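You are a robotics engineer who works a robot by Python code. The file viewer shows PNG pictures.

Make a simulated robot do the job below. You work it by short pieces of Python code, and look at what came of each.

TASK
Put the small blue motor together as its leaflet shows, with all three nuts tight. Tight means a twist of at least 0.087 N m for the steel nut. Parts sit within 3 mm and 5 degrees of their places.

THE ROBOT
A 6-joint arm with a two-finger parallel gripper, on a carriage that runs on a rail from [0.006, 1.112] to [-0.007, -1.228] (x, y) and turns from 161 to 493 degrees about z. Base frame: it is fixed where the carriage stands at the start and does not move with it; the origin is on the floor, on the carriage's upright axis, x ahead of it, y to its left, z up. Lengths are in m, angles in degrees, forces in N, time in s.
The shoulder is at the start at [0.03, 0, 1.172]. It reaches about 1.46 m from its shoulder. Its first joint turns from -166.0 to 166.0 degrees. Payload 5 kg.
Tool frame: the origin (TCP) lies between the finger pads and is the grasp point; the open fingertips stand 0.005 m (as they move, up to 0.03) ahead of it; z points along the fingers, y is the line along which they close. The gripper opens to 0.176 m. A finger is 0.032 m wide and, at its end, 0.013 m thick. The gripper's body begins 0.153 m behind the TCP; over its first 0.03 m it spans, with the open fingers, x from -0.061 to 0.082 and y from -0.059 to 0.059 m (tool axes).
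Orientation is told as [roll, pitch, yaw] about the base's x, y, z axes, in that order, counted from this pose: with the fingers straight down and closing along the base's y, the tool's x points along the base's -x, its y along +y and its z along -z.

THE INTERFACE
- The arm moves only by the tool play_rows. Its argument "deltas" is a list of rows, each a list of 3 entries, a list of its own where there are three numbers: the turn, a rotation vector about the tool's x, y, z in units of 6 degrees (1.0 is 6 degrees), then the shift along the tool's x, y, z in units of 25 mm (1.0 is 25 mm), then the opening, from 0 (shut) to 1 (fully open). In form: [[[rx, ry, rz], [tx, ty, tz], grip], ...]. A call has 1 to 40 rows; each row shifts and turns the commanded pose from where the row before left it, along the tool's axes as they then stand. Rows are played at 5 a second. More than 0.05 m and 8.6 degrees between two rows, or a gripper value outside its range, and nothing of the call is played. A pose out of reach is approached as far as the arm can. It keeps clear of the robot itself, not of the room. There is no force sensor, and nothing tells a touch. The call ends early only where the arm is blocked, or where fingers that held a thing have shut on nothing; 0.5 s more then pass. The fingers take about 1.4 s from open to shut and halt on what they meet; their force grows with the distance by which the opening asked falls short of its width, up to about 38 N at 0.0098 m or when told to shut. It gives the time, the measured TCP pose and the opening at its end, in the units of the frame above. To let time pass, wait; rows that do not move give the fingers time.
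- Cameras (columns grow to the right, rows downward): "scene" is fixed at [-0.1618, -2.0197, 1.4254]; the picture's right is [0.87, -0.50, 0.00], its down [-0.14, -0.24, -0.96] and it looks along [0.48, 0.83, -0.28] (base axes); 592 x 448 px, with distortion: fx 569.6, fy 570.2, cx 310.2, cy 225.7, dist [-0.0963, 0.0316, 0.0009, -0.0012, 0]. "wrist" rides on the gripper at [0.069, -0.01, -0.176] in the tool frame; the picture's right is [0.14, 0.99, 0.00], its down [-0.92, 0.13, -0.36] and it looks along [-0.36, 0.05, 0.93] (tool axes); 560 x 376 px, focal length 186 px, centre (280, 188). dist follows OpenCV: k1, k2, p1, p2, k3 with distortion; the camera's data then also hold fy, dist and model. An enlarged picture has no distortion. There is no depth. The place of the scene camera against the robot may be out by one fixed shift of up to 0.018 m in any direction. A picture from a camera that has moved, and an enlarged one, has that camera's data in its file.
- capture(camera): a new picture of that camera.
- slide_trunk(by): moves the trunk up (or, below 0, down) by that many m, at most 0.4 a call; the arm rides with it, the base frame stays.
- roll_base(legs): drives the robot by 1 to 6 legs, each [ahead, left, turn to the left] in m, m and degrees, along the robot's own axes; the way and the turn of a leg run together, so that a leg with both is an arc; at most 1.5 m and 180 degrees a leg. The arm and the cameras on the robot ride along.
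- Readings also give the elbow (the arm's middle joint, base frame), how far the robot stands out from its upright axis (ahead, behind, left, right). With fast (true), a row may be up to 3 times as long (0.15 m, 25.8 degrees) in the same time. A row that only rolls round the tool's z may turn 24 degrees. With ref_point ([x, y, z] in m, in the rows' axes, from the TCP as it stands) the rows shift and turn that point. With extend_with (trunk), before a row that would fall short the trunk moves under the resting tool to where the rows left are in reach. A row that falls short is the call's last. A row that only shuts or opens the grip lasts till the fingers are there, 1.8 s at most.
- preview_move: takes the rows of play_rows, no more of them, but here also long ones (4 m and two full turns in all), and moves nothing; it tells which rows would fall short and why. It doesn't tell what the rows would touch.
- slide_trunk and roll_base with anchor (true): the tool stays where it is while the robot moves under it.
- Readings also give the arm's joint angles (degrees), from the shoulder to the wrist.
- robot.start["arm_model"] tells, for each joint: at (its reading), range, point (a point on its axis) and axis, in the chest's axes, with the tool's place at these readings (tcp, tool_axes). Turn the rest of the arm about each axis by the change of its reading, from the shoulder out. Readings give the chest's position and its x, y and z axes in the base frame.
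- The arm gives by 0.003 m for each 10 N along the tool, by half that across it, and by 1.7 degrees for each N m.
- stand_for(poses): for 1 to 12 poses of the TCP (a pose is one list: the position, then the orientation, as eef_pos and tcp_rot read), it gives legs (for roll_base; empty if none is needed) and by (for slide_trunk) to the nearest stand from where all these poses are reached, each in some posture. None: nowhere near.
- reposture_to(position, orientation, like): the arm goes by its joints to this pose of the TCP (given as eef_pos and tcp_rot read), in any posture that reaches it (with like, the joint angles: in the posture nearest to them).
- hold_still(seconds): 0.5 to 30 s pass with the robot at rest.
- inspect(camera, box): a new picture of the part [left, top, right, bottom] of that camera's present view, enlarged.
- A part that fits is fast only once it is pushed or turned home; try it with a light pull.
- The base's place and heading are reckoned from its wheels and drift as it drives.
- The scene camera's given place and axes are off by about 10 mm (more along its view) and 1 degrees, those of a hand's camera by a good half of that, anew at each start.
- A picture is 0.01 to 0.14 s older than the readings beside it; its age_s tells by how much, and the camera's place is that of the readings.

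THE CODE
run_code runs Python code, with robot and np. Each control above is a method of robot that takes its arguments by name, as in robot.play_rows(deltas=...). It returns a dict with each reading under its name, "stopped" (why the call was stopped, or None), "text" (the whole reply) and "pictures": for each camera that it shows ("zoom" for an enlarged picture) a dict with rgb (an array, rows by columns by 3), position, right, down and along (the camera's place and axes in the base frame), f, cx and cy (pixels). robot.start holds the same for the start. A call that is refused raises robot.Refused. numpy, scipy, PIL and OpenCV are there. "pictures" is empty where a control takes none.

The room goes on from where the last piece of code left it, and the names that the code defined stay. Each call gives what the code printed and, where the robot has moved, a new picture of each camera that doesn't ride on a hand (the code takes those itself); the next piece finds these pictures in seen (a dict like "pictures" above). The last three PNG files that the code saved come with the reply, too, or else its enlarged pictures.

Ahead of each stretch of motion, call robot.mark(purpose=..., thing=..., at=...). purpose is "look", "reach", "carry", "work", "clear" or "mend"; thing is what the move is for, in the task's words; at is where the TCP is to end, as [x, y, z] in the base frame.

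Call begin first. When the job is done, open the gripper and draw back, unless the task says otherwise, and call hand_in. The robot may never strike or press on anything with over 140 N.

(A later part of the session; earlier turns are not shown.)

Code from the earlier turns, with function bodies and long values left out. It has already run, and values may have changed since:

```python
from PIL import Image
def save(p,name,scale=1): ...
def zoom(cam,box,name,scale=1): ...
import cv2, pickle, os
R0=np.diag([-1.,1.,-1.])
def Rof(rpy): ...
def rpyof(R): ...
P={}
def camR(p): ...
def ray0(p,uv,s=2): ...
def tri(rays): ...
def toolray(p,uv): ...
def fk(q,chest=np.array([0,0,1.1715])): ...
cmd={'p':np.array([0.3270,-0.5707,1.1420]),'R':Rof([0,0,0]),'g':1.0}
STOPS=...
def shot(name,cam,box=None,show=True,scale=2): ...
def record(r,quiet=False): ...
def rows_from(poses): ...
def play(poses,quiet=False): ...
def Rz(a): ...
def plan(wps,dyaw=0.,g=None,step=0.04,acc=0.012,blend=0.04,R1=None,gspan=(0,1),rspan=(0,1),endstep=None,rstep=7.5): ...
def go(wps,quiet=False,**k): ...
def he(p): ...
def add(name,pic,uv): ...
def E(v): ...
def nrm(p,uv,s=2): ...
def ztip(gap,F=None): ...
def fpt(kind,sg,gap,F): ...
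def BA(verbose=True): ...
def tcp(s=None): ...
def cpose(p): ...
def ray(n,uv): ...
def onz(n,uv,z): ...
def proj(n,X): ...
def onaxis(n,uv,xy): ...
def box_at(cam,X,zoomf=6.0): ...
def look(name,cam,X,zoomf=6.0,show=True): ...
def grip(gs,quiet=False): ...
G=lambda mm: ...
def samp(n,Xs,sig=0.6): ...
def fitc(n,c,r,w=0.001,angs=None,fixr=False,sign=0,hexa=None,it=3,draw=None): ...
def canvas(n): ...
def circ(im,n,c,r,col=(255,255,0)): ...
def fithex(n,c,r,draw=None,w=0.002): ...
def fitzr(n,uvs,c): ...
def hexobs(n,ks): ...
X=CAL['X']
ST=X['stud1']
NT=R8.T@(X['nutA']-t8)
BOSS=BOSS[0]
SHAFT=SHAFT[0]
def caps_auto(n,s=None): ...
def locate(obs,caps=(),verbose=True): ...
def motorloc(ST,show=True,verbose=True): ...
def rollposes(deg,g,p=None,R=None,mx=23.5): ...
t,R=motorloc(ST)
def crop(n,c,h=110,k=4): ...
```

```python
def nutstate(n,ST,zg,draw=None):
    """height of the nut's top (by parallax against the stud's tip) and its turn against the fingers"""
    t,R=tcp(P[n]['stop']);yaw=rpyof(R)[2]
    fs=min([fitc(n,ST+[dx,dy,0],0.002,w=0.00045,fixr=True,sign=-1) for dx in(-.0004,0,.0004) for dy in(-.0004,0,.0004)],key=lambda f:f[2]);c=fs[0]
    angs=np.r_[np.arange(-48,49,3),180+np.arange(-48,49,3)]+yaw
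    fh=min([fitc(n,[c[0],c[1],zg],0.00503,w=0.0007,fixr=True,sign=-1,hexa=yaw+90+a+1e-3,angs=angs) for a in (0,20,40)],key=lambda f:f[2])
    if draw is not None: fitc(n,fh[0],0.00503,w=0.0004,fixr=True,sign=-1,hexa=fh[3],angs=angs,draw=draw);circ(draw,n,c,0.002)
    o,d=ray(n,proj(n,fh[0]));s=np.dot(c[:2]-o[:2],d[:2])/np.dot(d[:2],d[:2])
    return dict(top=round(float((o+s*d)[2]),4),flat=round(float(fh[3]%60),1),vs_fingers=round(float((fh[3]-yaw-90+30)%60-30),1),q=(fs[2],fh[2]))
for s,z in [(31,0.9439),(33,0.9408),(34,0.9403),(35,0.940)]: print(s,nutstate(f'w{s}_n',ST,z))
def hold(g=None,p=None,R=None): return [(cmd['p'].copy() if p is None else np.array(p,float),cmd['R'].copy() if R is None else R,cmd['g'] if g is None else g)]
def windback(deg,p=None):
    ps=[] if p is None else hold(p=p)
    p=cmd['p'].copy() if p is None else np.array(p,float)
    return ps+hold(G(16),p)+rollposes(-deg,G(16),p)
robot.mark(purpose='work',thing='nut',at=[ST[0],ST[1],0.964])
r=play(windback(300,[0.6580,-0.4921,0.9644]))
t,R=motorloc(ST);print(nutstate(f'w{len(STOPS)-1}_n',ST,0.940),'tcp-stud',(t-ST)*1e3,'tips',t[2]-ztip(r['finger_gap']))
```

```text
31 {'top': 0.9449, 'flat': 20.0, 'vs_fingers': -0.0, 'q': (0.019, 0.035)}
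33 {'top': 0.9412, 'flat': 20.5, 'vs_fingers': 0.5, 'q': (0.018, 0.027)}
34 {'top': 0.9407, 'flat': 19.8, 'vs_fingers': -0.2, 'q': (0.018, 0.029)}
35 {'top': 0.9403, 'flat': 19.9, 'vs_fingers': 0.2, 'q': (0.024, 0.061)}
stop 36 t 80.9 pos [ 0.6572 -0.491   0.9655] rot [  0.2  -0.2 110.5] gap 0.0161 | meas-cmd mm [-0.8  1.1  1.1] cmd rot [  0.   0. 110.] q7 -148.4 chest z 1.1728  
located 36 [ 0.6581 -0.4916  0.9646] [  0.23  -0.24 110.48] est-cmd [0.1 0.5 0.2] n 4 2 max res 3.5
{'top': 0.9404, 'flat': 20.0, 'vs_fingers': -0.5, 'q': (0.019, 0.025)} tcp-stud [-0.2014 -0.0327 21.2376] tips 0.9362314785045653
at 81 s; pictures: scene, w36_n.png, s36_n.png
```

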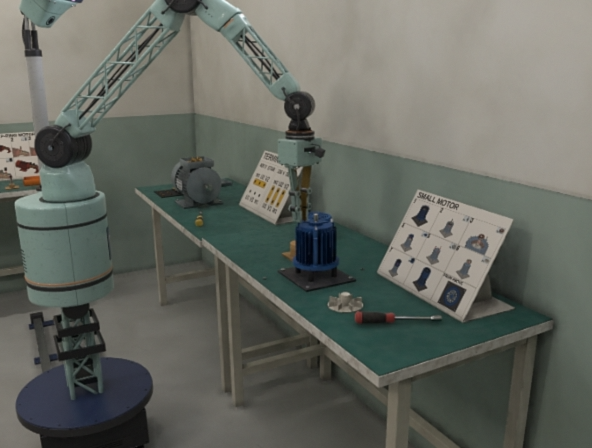

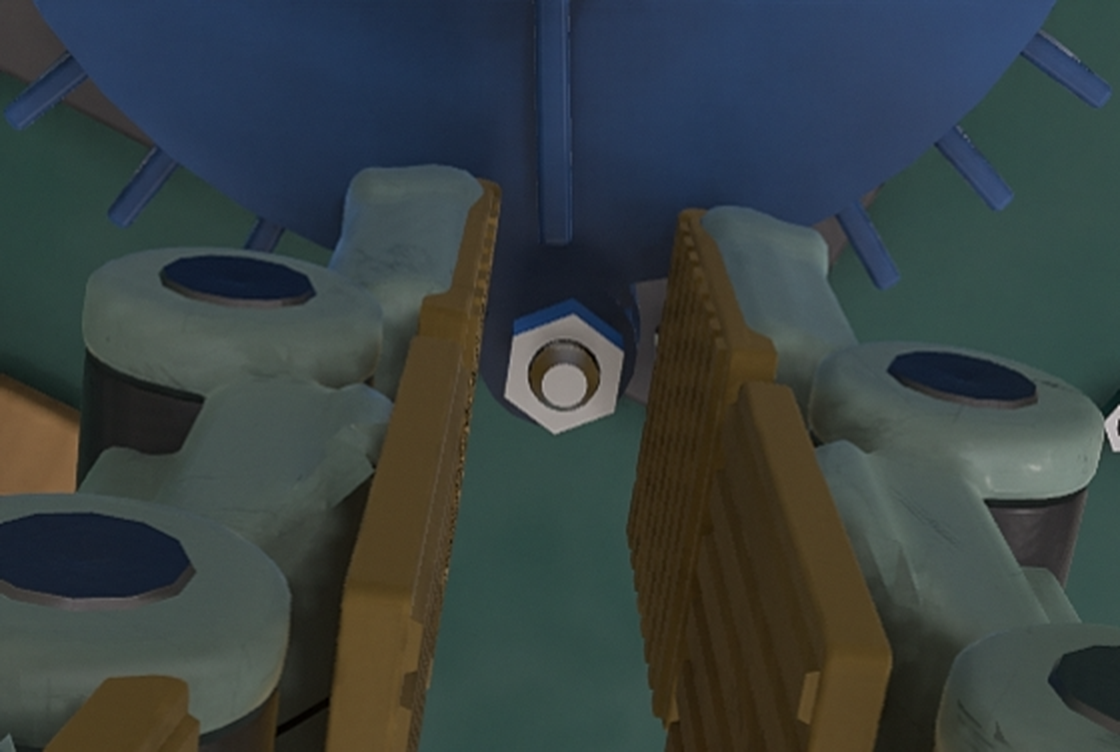

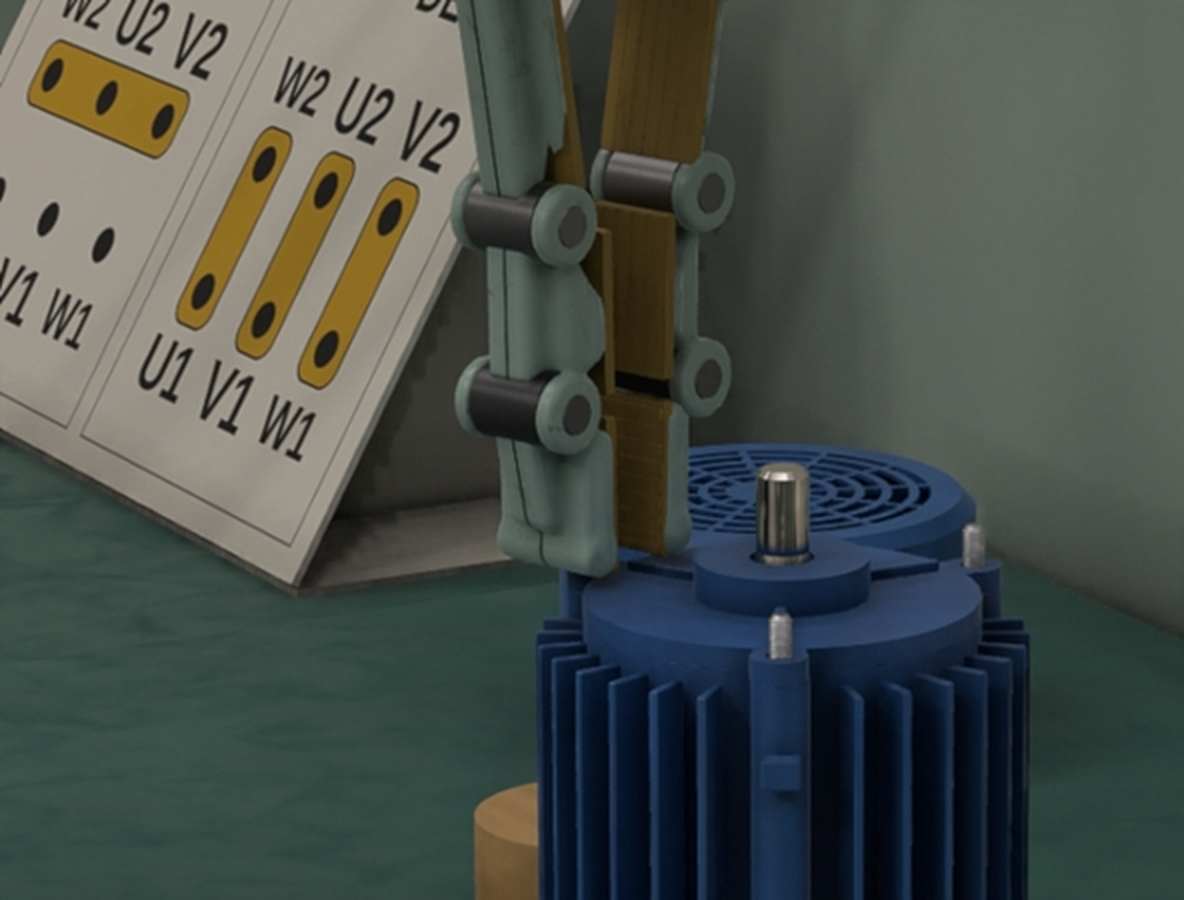

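```python
def motorloc(ST,show=True,verbose=True):
    s=len(STOPS)-1;a,b,c=f'w{s}_m',f'w{s}_n',f's{s}_n'
    look(a,'wrist',(BOSS*0.7+ST*0.3),2.4,show=False);look(b,'wrist',ST,6,show=show);look(c,'scene',ST+[0,0,0.02],6,show=show)
    ob=[o for o in hexobs(a,['bolt1','bolt2','bolt3']+LOOSE)]
    cp=caps_auto(c)
    if ob or cp: locate(ob,cp,False)
    for n,Xw,r_,w in [(a,SHAFT,0.0055,0.0007)]+[(b if np.linalg.norm(X[k]-ST)<0.01 else a,X[k],0.002,0.00045) for k in('stud1','stud2','stud3')]:
        try:
            f=min([fitc(n,Xw+[dx,dy,0],r_,w=w,fixr=True,sign=-1) for dx in(-.0005,0,.0005) for dy in(-.0005,0,.0005)],key=lambda f:f[2])
            if f[2]<0.08 and np.linalg.norm(f[0]-Xw)<0.0015: ob.append((n,Xw,proj(n,f[0])))
        except Exception: pass
    return locate(ob,cp,verbose)
LOOSE=['nutB','nutC']
def report(ST,zg,show=True):
    t,R=motorloc(ST,show);ns=nutstate(f'w{len(STOPS)-1}_n',ST,zg);print(ns,'tcp-stud',np.round((t-ST)*1e3,1),'tips',round(t[2]-ztip(STOPS[-1]['gap']),4));return ns
robot.mark(purpose='work',thing='nut',at=[ST[0],ST[1],0.964])
r=play(hold(0)+rollposes(300,0))
ns=report(ST,0.9395)
```

```text
stop 37 t 85.8 pos [ 0.6572 -0.491   0.9648] rot [  0.2  -0.1 170.1] gap 0.0097 | meas-cmd mm [-0.8  1.1  0.4] cmd rot [  0.   0. 170.] q7 152.0 chest z 1.1728  
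located 37 [ 0.6583 -0.4915  0.9644] [  0.15  -0.02 170.11] est-cmd [ 0.3  0.6 -0. ] n 7 0 max res 1.4
{'top': 0.9395, 'flat': 20.6, 'vs_fingers': 0.5, 'q': (0.018, 0.015)} tcp-stud [ 0.   0.1 21. ] tips 0.9367
at 86 s; pictures: scene, w37_n.png, s37_n.png
```

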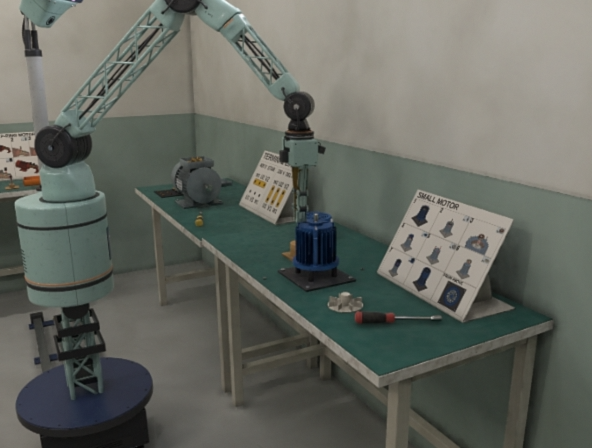

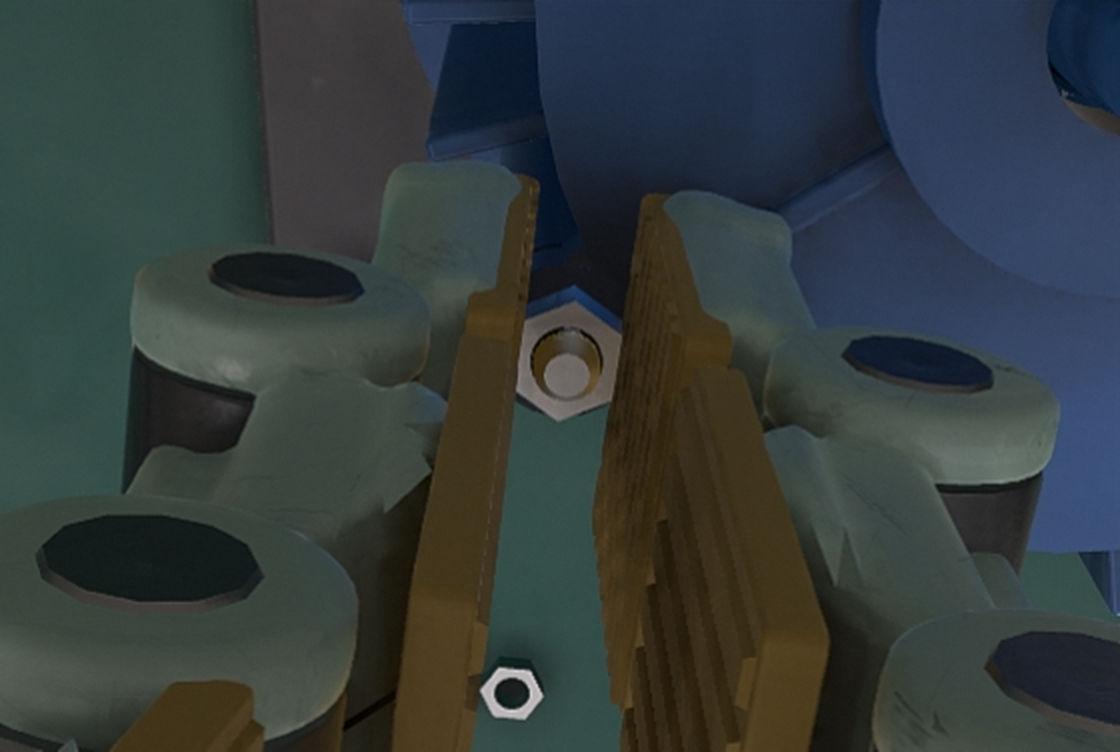

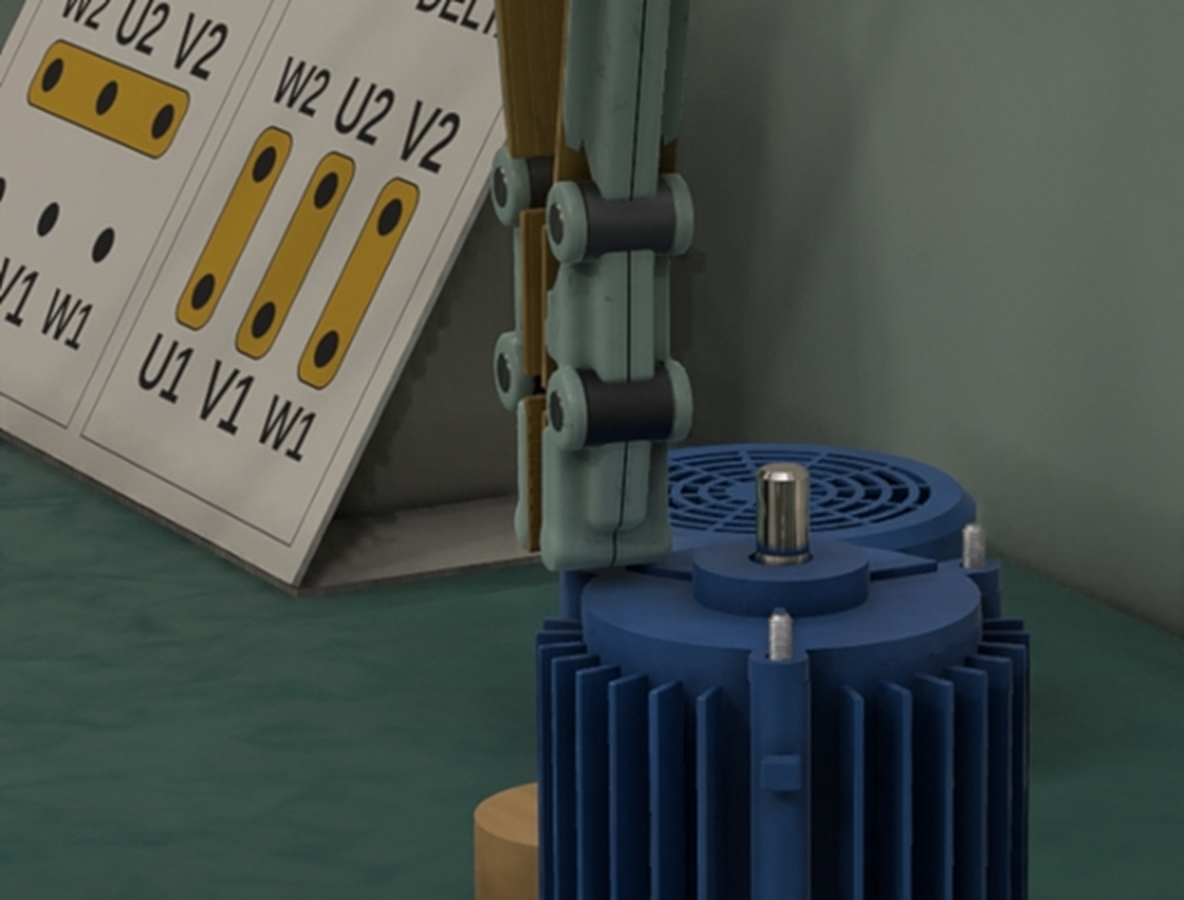

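```python
ims=[]
for n,s in [('s14_a',14),('s9_a',11),('s27_a',27)]:
    t,R=tcp(s);g=STOPS[s]['gap'];im=canvas(n)
    c=t+R@np.array([0.0157,g/2+0.004,ztip(g)]);u=proj(n,c).astype(int);h=40
    sub=cv2.resize(im[u[1]-h:u[1]+h,u[0]-h:u[0]+h],None,fx=5,fy=5,interpolation=cv2.INTER_CUBIC);sub=np.clip(sub*1.8,0,255).astype(np.uint8)
    for dz in (0,0.001,0.002):
        for y in np.arange(0,0.0131,0.001):
            v=(proj(n,t+R@np.array([0.0157,g/2+y,ztip(g)+dz]))-u+h)*5;cv2.circle(sub,(int(v[0]),int(v[1])),1,(255,0,0),-1)
    ims.append(sub)
Image.fromarray(np.hstack(ims)).save('a.png')
for s in (29,33,34,35,36,37):
    n=f'w{s}_m' if s!=29 else 'w29_a'
    f=fitc(n,BOSS,0.023,w=0.0015,fixr=True);print(s,np.round((f[0]-SHAFT)[:2]*1e3,2),f[2], fk(STOPS[s]['q'],np.array(STOPS[s]['chest']))[0][2].round(4),P[n]['position'][2])
```

```text
29 [-0.5   0.32] 0.033 0.9771 1.1539
33 [-0.56  0.33] 0.031 0.967 1.1406
34 [-0.28 -0.02] 0.399 0.9647 1.1413
35 [-0.56  0.14] 0.113 0.9655 1.1406
36 [-0.08  0.52] 0.06 0.9661 1.1417
37 [-0.43 -0.02] 0.058 0.965 1.1403
at 86 s; pictures: a.png
```

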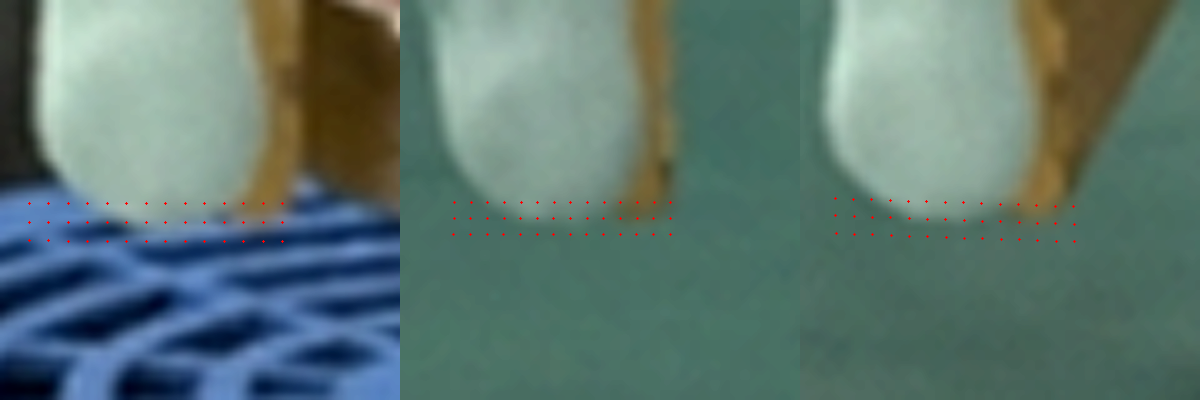

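```python
TIPX=0.0012
def stroke(xy,zopen,zgrip,deg=300,back=300):
    ps=windback(back,[*xy,zopen]);R=ps[-1][1];p=np.array([*xy,zgrip])
    ps+=hold(G(16),p,R)+hold(0,p,R)+rollposes(deg,0,p,R)
    return play(ps)
XY=[0.6580,-0.4922]
robot.mark(purpose='work',thing='nut',at=[ST[0],ST[1],0.965])
r=stroke(XY,0.9660,0.9650)
ns=report(ST,0.9387)
```

```text
stop 38 t 94.9 pos [ 0.6578 -0.4919  0.9677] rot [ -0.1  -0.5 170.2] gap 0.0051 | meas-cmd mm [-0.2  0.3  2.7] cmd rot [  0.   0. 170.] q7 151.8 chest z 1.1728  
located 38 [ 0.6576 -0.4914  0.9679] [ -0.11  -0.4  170.21] est-cmd [-0.4  0.8  2.9] n 5 0 max res 1.2
{'top': 0.9393, 'flat': 16.4, 'vs_fingers': -3.8, 'q': (0.035, 0.054)} tcp-stud [-0.7  0.2 24.6] tips 0.9408
at 95 s; pictures: scene, w38_n.png, s38_n.png
```

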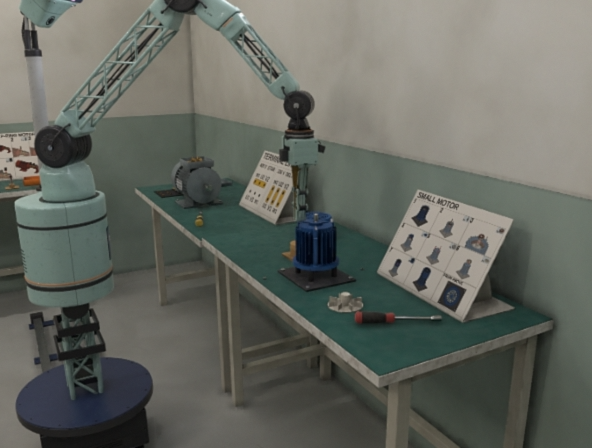

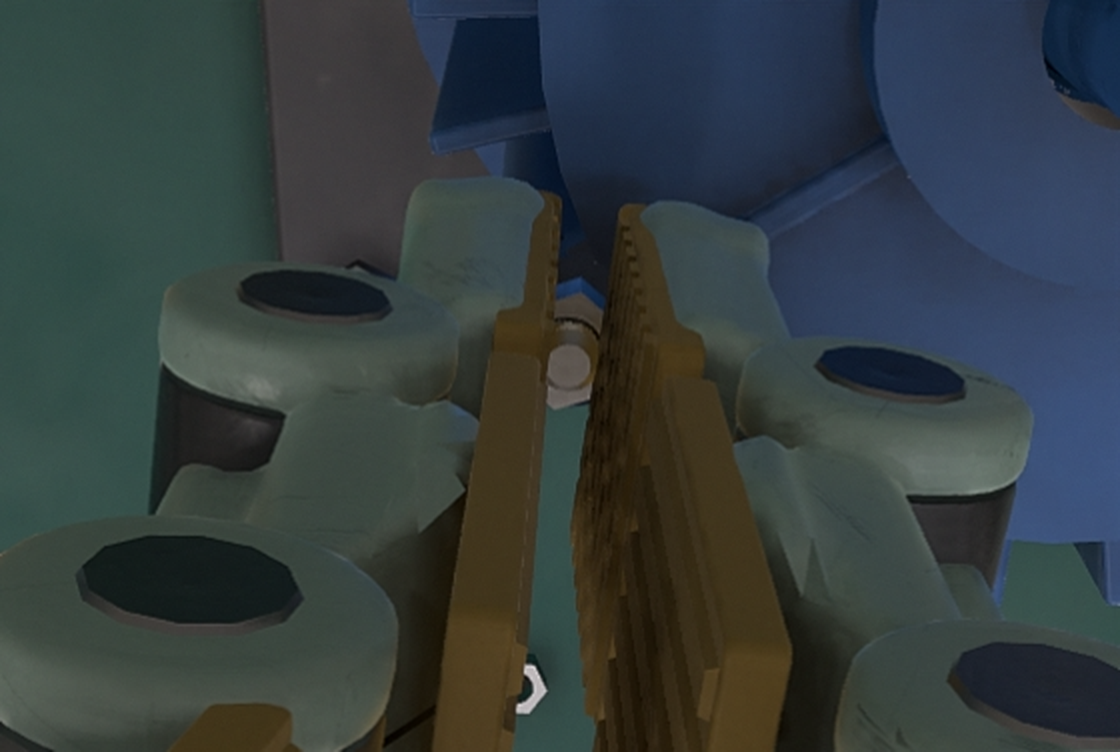

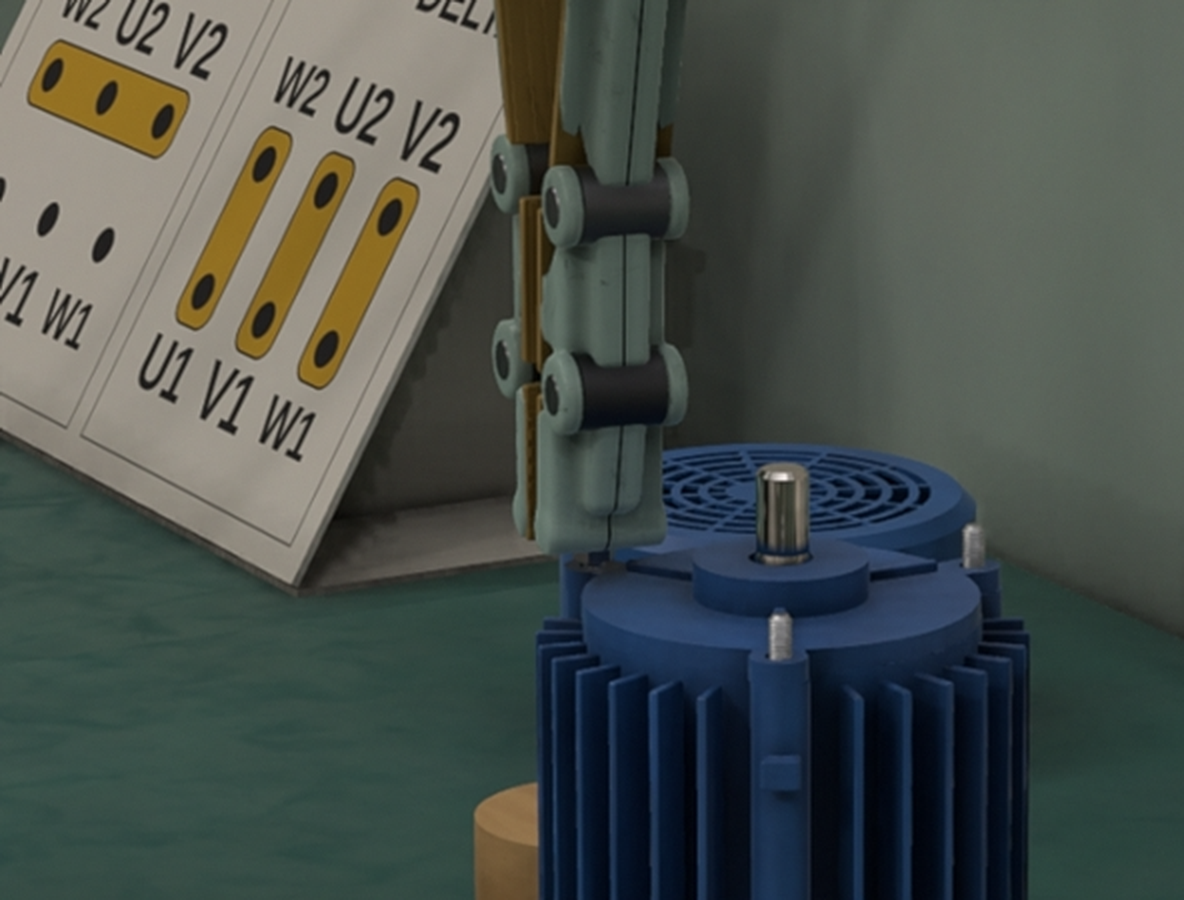

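```python
def avgshot(name,cam,Xw,z=6,k=4):
    ims=[np.asarray(look(name,cam,Xw,z,show=False)['rgb']).astype(float) for _ in range(k)];P[name]['rgb']=np.mean(ims,0);return P[name]
avgshot('s38_z','scene',ST-[0,0,0.006],14)
im=np.clip(canvas('s38_z').astype(float)*2.5,0,255).astype(np.uint8)
for z in (0.9322,0.9343,0.9372,0.9393):
    u=proj('s38_z',[ST[0]-0.0087,ST[1]+0.0047,z]);cv2.line(im,(int(u[0])-25,int(u[1])),(int(u[0]),int(u[1])),(255,255,0),1)
Image.fromarray(im).save('a.png')
try: print(robot.preview_move(deltas=[[[0,0,3.5],[0,0,0],0.1]],ref_point=[0.012,0,0])['text'])
except Exception as e: print('E',e)
```

```text
every row is in reach
at 95 s; pictures: scene, a.png
```

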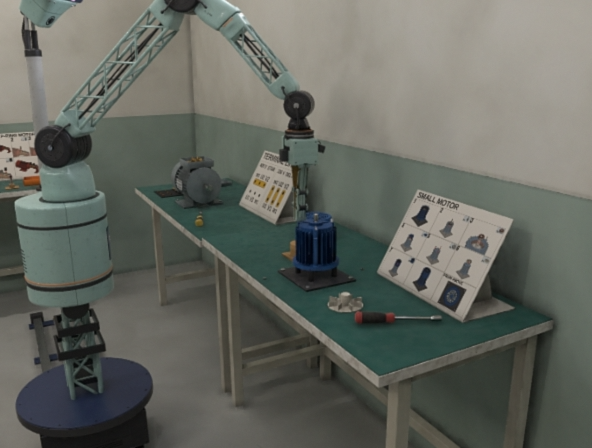

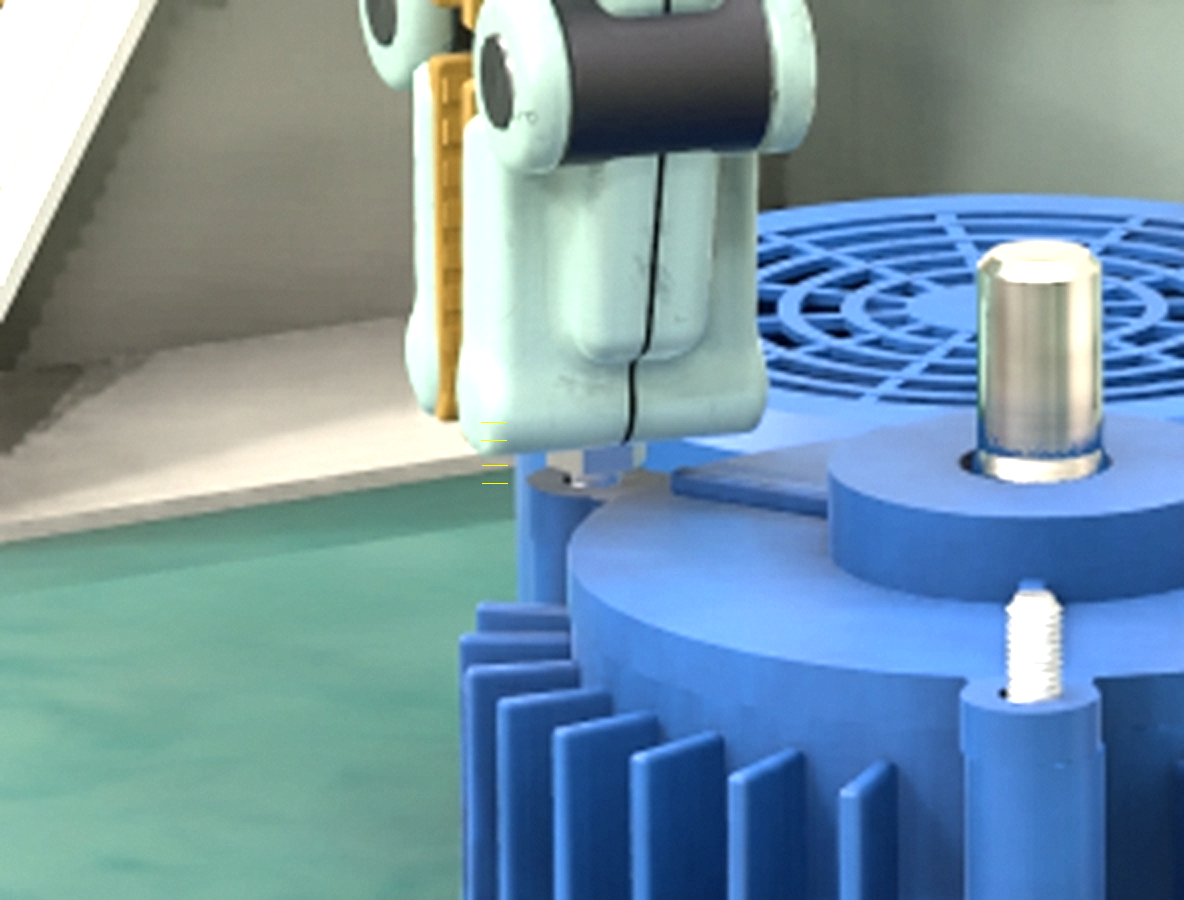

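```python
def offpose(C,yaw,z,e):
    R=Rz(yaw)@R0; return np.array([C[0],C[1],z])+R[:,0]*e,R
EO=0.0128
p1,R1=offpose(XY,-13.6,0.9622,EO)
robot.mark(purpose='mend',thing='nut',at=list(p1))
ph=np.array([*XY,0.9675])
ps=hold(G(3),ph)+hold(G(16),ph)+rollposes(-(176.4-24),G(16),ph)
for k,(y,z,e) in enumerate([(-29.6,0.9675,0.004),(-21.6,0.9672,0.009),(-13.6,0.9662,EO),(-13.6,0.964,EO),(-13.6,0.9625,EO)]):
    ps.append((*offpose(XY,y,z,e),G(16)))
r=play(ps)
ns=report(ST,0.9393);t,R=tcp();print('stud in tool',R.T@(ST-t))
```

```text
stop 39 t 98.8 pos [ 0.6466 -0.4896  0.9636] rot [  0.2   0.1 -13.6] gap 0.0155 | meas-cmd mm [ 1.  -0.4  1.1] cmd rot [  0.    0.  -13.6] q7 -25.0 chest z 1.1728  
located 39 [ 0.6464 -0.4892  0.9632] [  0.21   0.07 -13.59] est-cmd [0.9 0.  0.7] n 4 0 max res 0.8
{'top': 0.9394, 'flat': 15.9, 'vs_fingers': -0.5, 'q': (0.019, 0.028)} tcp-stud [-11.8   2.4  19.8] tips 0.9349
stud in tool [-0.0121  0.0004  0.0198]
at 99 s; pictures: scene, w39_n.png, s39_n.png
```

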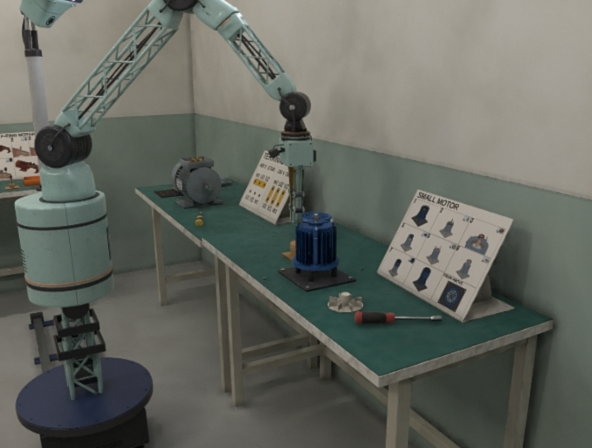

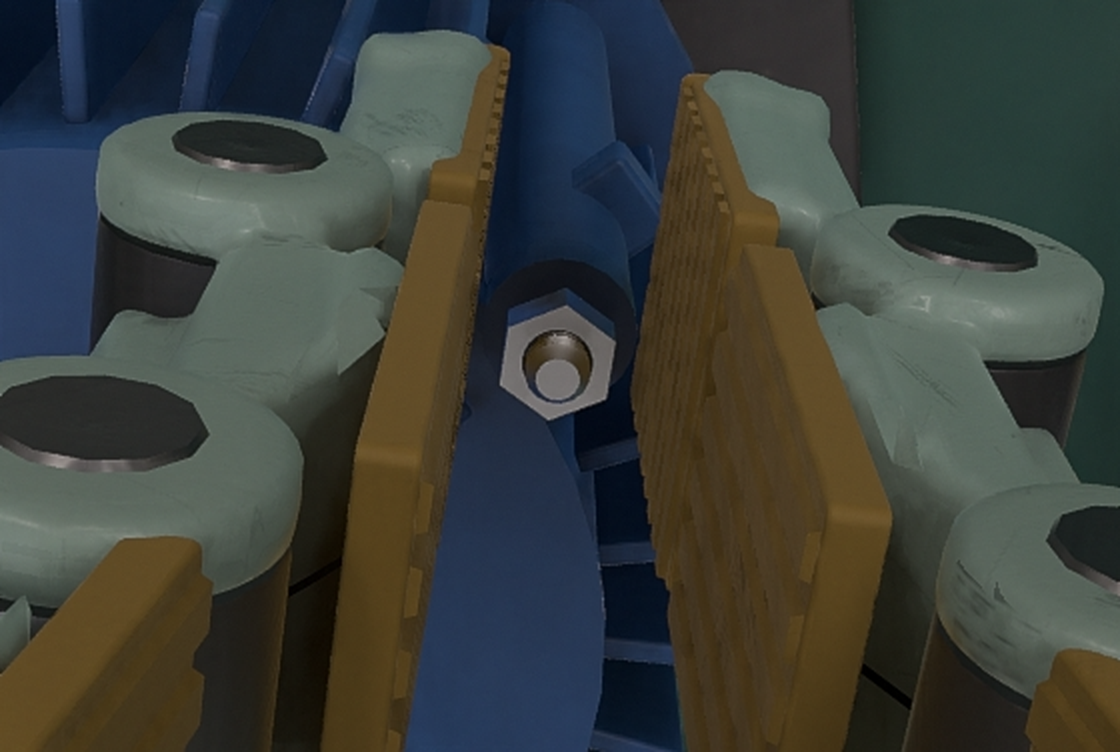

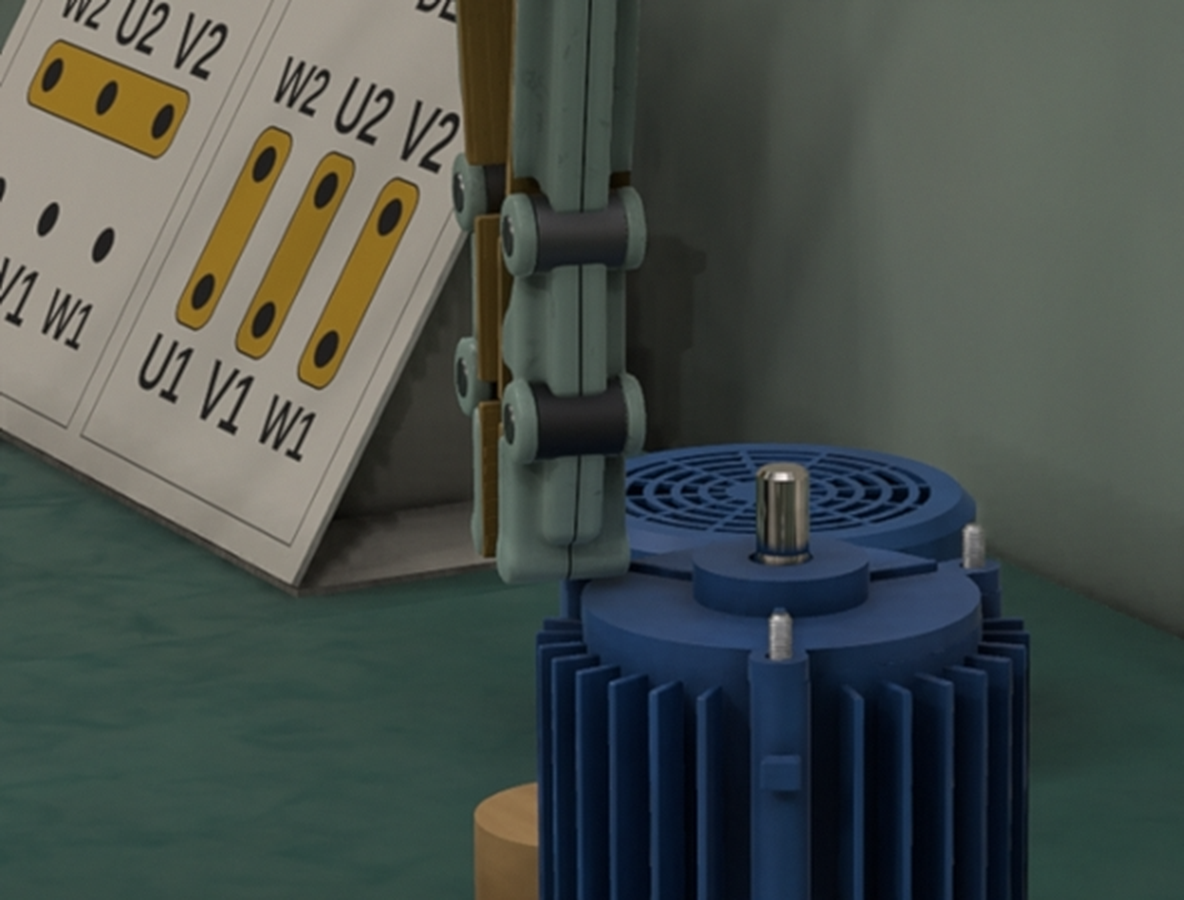

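```python
def arc(C,y0,y1,z0,z1,e,g,mx=8.5):
    n=1
    while True:
        w=np.ones(n)
        if n>=3: w[0]=w[-1]=0.6
        if abs(y1-y0)/w.sum()<=mx: break
        n+=1
    return [(*offpose(C,y0+(y1-y0)*u,z0+(z1-z0)*u,e),g) for u in np.cumsum(w)/w.sum()]
XY=[0.6577,-0.4919]
robot.mark(purpose='work',thing='nut',at=list(offpose(XY,-120,0.9615,EO)[0]))
pp=offpose(XY,-13.6,0.9620,EO)
r=play([(*pp,G(16)),(*pp,G(6))]+arc(XY,-13.6,-120,0.9619,0.9616,EO,G(6)))
ns=report(ST,0.939);t,R=tcp();print('stud in tool',R.T@(ST-t))
```

```text
stop 40 t 103.3 pos [ 0.6657 -0.4809  0.9627] rot [   0.1   -0.1 -120. ] gap 0.0099 | meas-cmd mm [ 1.6 -0.1  1.1] cmd rot [   0.    0. -120.] q7 83.0 chest z 1.1728  
located 40 [ 0.6649 -0.4802  0.963 ] [   0.16   -0.1  -119.89] est-cmd [0.8 0.7 1.4] n 6 2 max res 1.8
{'top': 0.9391, 'flat': 30.3, 'vs_fingers': 0.2, 'q': (0.024, 0.036)} tcp-stud [ 6.6 11.4 19.6] tips 0.9353
stud in tool [-0.0132 -0.      0.0197]
at 103 s; pictures: scene, w40_n.png, s40_n.png
```

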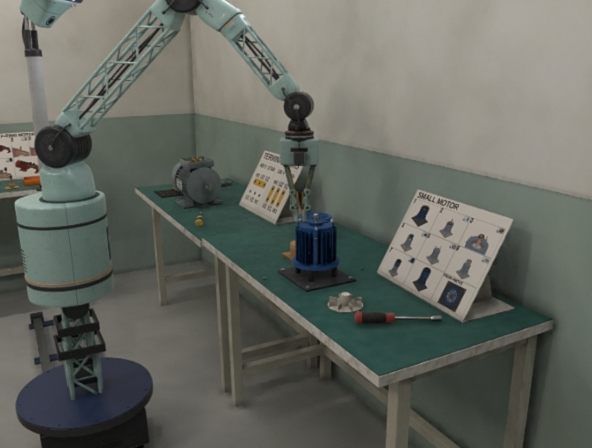

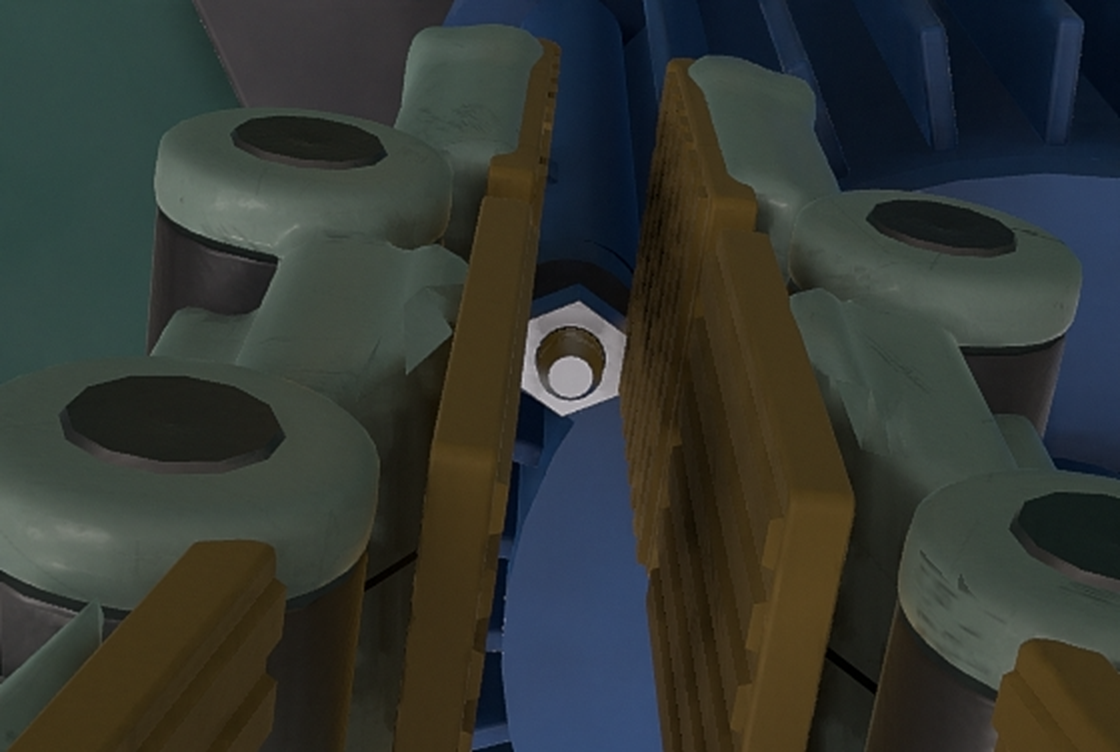

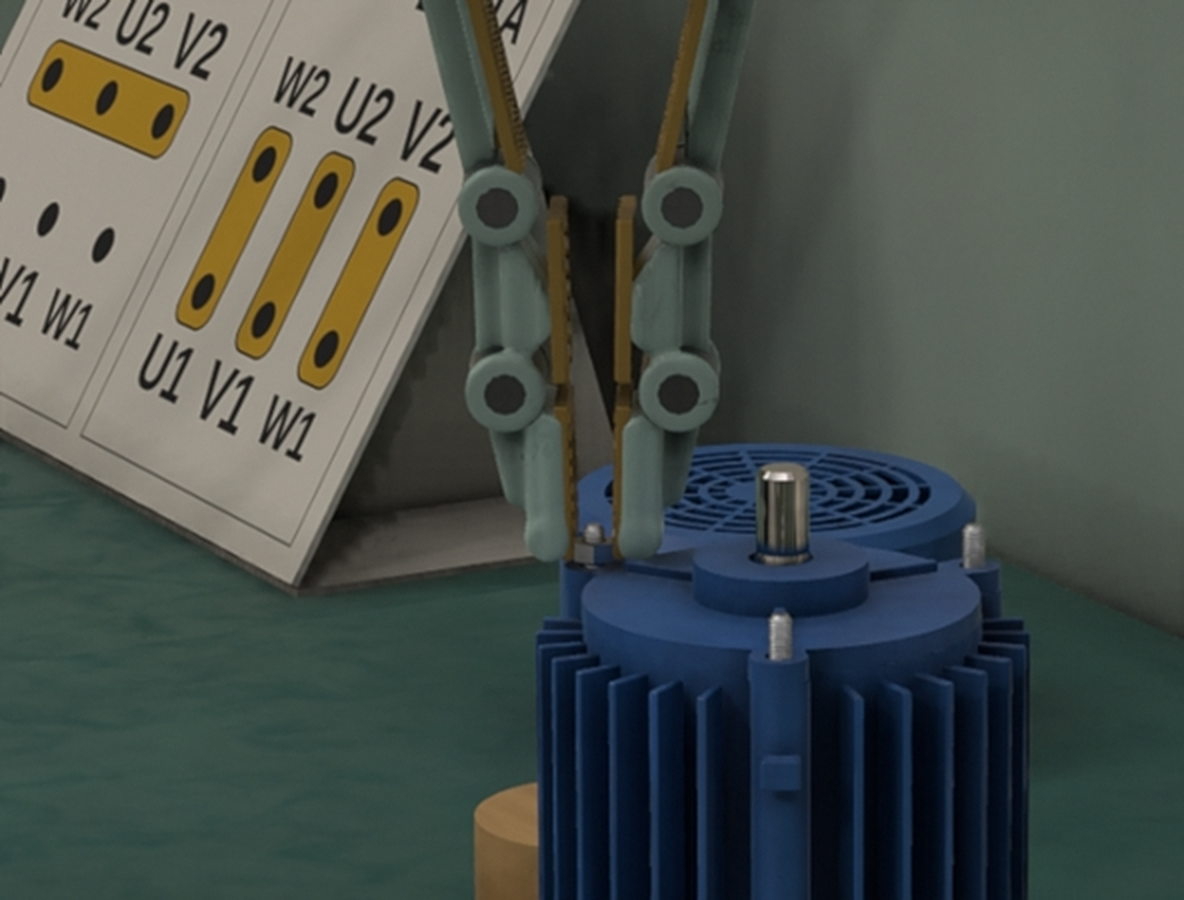

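```python
def yawnow(): return float(rpyof(cmd['R'])[2])
def offstroke(C,ya,yb,zopen,zgrip,e=EO,g=G(6),y0=None):
    y0=yawnow() if y0 is None else y0
    ps=hold(G(15))+arc(C,y0,ya,zopen,zopen,e,G(15))
    ps[-1]=(*offpose(C,ya,zgrip,e),G(15))
    pp=offpose(C,ya,zgrip,e)
    ps+=[(*pp,G(15)),(*pp,g)]+arc(C,ya,yb,zgrip,zgrip-0.0003,e,g)
    return play(ps)
robot.mark(purpose='work',thing='nut',at=list(offpose(XY,-120,0.9615,EO)[0]))
z=0.9391
for i in range(3):
    r=offstroke(XY,0,-120,0.9622,0.9613);z-=0.00033
    ns=report(ST,z,show=(i==2))
    if r['stopped'] or abs(r['finger_gap']-0.0099)>0.0005 or abs(ns['vs_fingers'])>4: 
        s=len(STOPS)-1;save(P[f'w{s}_n'],'a.png',2);save(P[f's{s}_n'],'b.png',2);break
```

```text
stop 41 t 111.3 pos [ 0.665  -0.4802  0.9618] rot [   0.1   -0.2 -120.3] gap 0.0099 | meas-cmd mm [0.9 0.6 0.8] cmd rot [   0.    0. -120.] q7 83.4 chest z 1.1728  
located 41 [ 0.6651 -0.4797  0.9615] [   0.17   -0.1  -120.29] est-cmd [1.  1.1 0.5] n 6 2 max res 6.7
{'top': 0.9388, 'flat': 30.4, 'vs_fingers': 0.7, 'q': (0.024, 0.039)} tcp-stud [ 6.8 11.9 18.1] tips 0.9337
stop 42 t 119.2 pos [ 0.6651 -0.4799  0.9617] rot [   0.2    0.  -119.9] gap 0.0099 | meas-cmd mm [1.  0.9 0.7] cmd rot [   0.    0. -120.] q7 83.0 chest z 1.1728  
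located 42 [ 0.6652 -0.4794  0.9615] [   0.06    0.18 -119.91] est-cmd [1.1 1.4 0.5] n 6 2 max res 4.6
{'top': 0.9384, 'flat': 29.8, 'vs_fingers': -0.3, 'q': (0.024, 0.026)} tcp-stud [ 6.9 12.1 18.1] tips 0.9337
stop 43 t 126.7 pos [ 0.6654 -0.4786  0.963 ] rot [   0.1   -0.1 -119.7] gap 0.0099 | meas-cmd mm [1.3 2.2 2. ] cmd rot [   0.    0. -120.] q7 82.8 chest z 1.1728  
located 43 [ 0.6654 -0.4789  0.9627] [   0.21   -0.05 -119.68] est-cmd [1.3 2.  1.7] n 7 2 max res 3.6
{'top': 0.9381, 'flat': 31.4, 'vs_fingers': 1.1, 'q': (0.02, 0.04)} tcp-stud [ 7.2 12.7 19.3] tips 0.9349
at 127 s; pictures: scene, w43_n.png, s43_n.png
```

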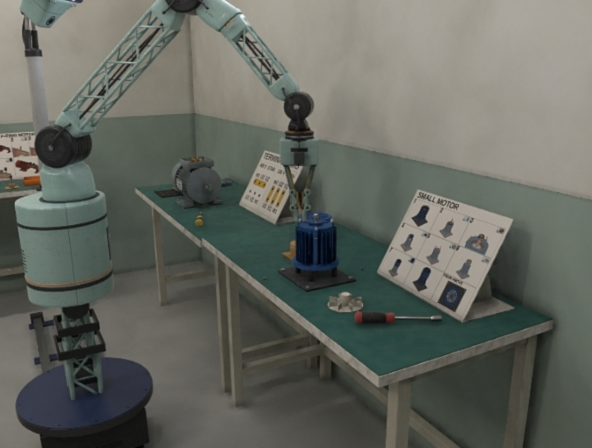

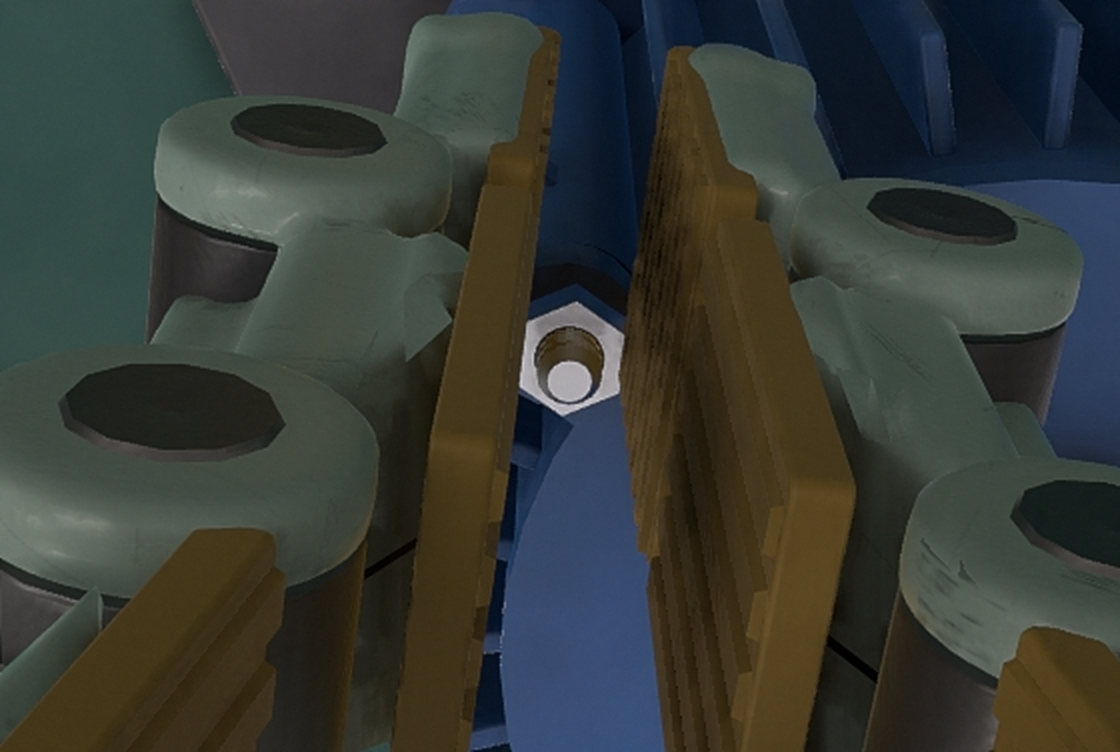

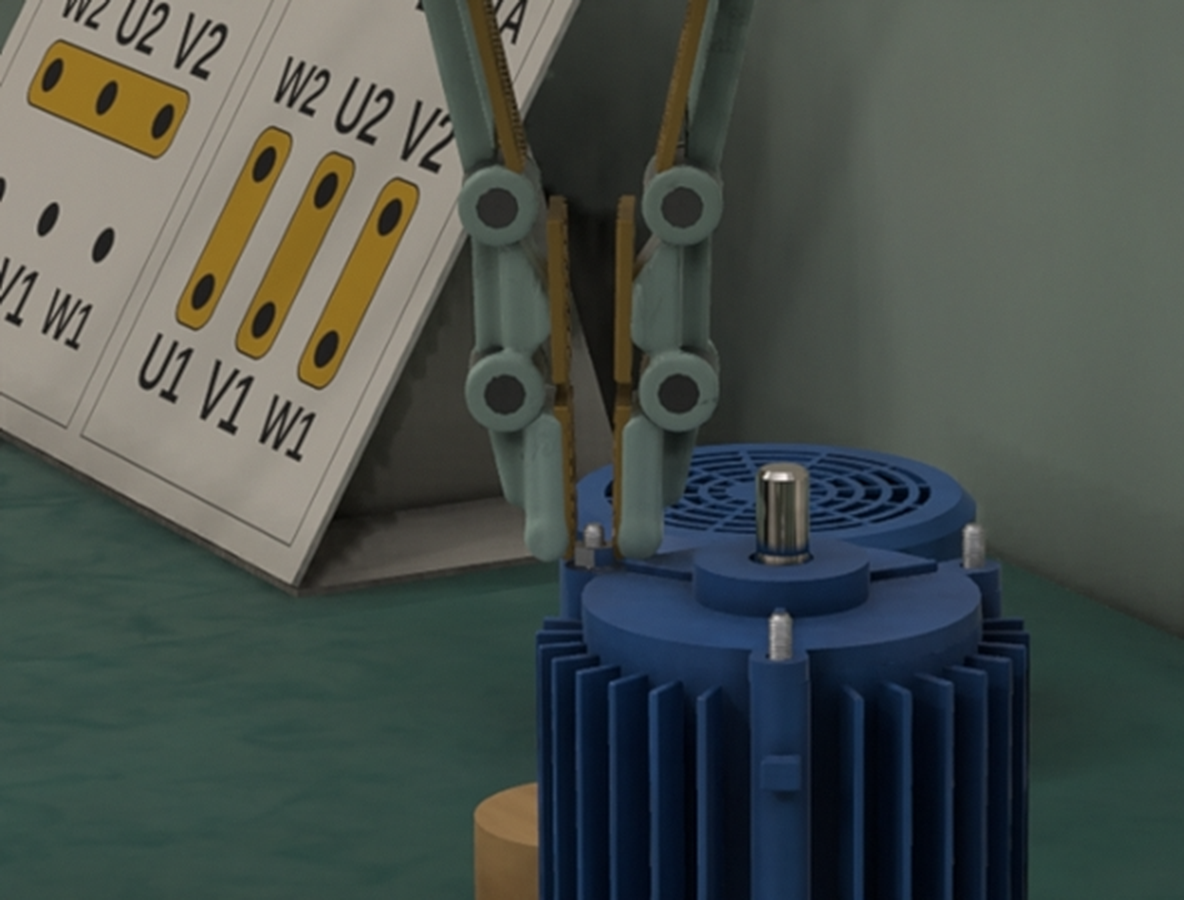

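```python
r=play(hold(G(15))+arc(XY,-120,0,0.9622,0.9620,EO,G(15)))
ns=report(ST,0.9381);t,R=tcp();print('stud in tool',R.T@(ST-t))
```

```text
stop 44 t 130.5 pos [ 0.6435 -0.4904  0.9637] rot [ 0.2 -0.1  0.3] gap 0.0147 | meas-cmd mm [-1.4  1.5  1.7] cmd rot [0. 0. 0.] q7 -39.2 chest z 1.1728  
located 44 [ 0.6436 -0.4896  0.9633] [ 0.21 -0.09  0.28] est-cmd [-1.3  2.3  1.3] n 6 2 max res 3.8
{'top': 0.9382, 'flat': 34.6, 'vs_fingers': 4.3, 'q': (0.024, 0.015)} tcp-stud [-14.7   1.9  19.9] tips 0.935
stud in tool [-0.0146 -0.0021  0.0199]
at 131 s; pictures: scene, w44_n.png, s44_n.png
```

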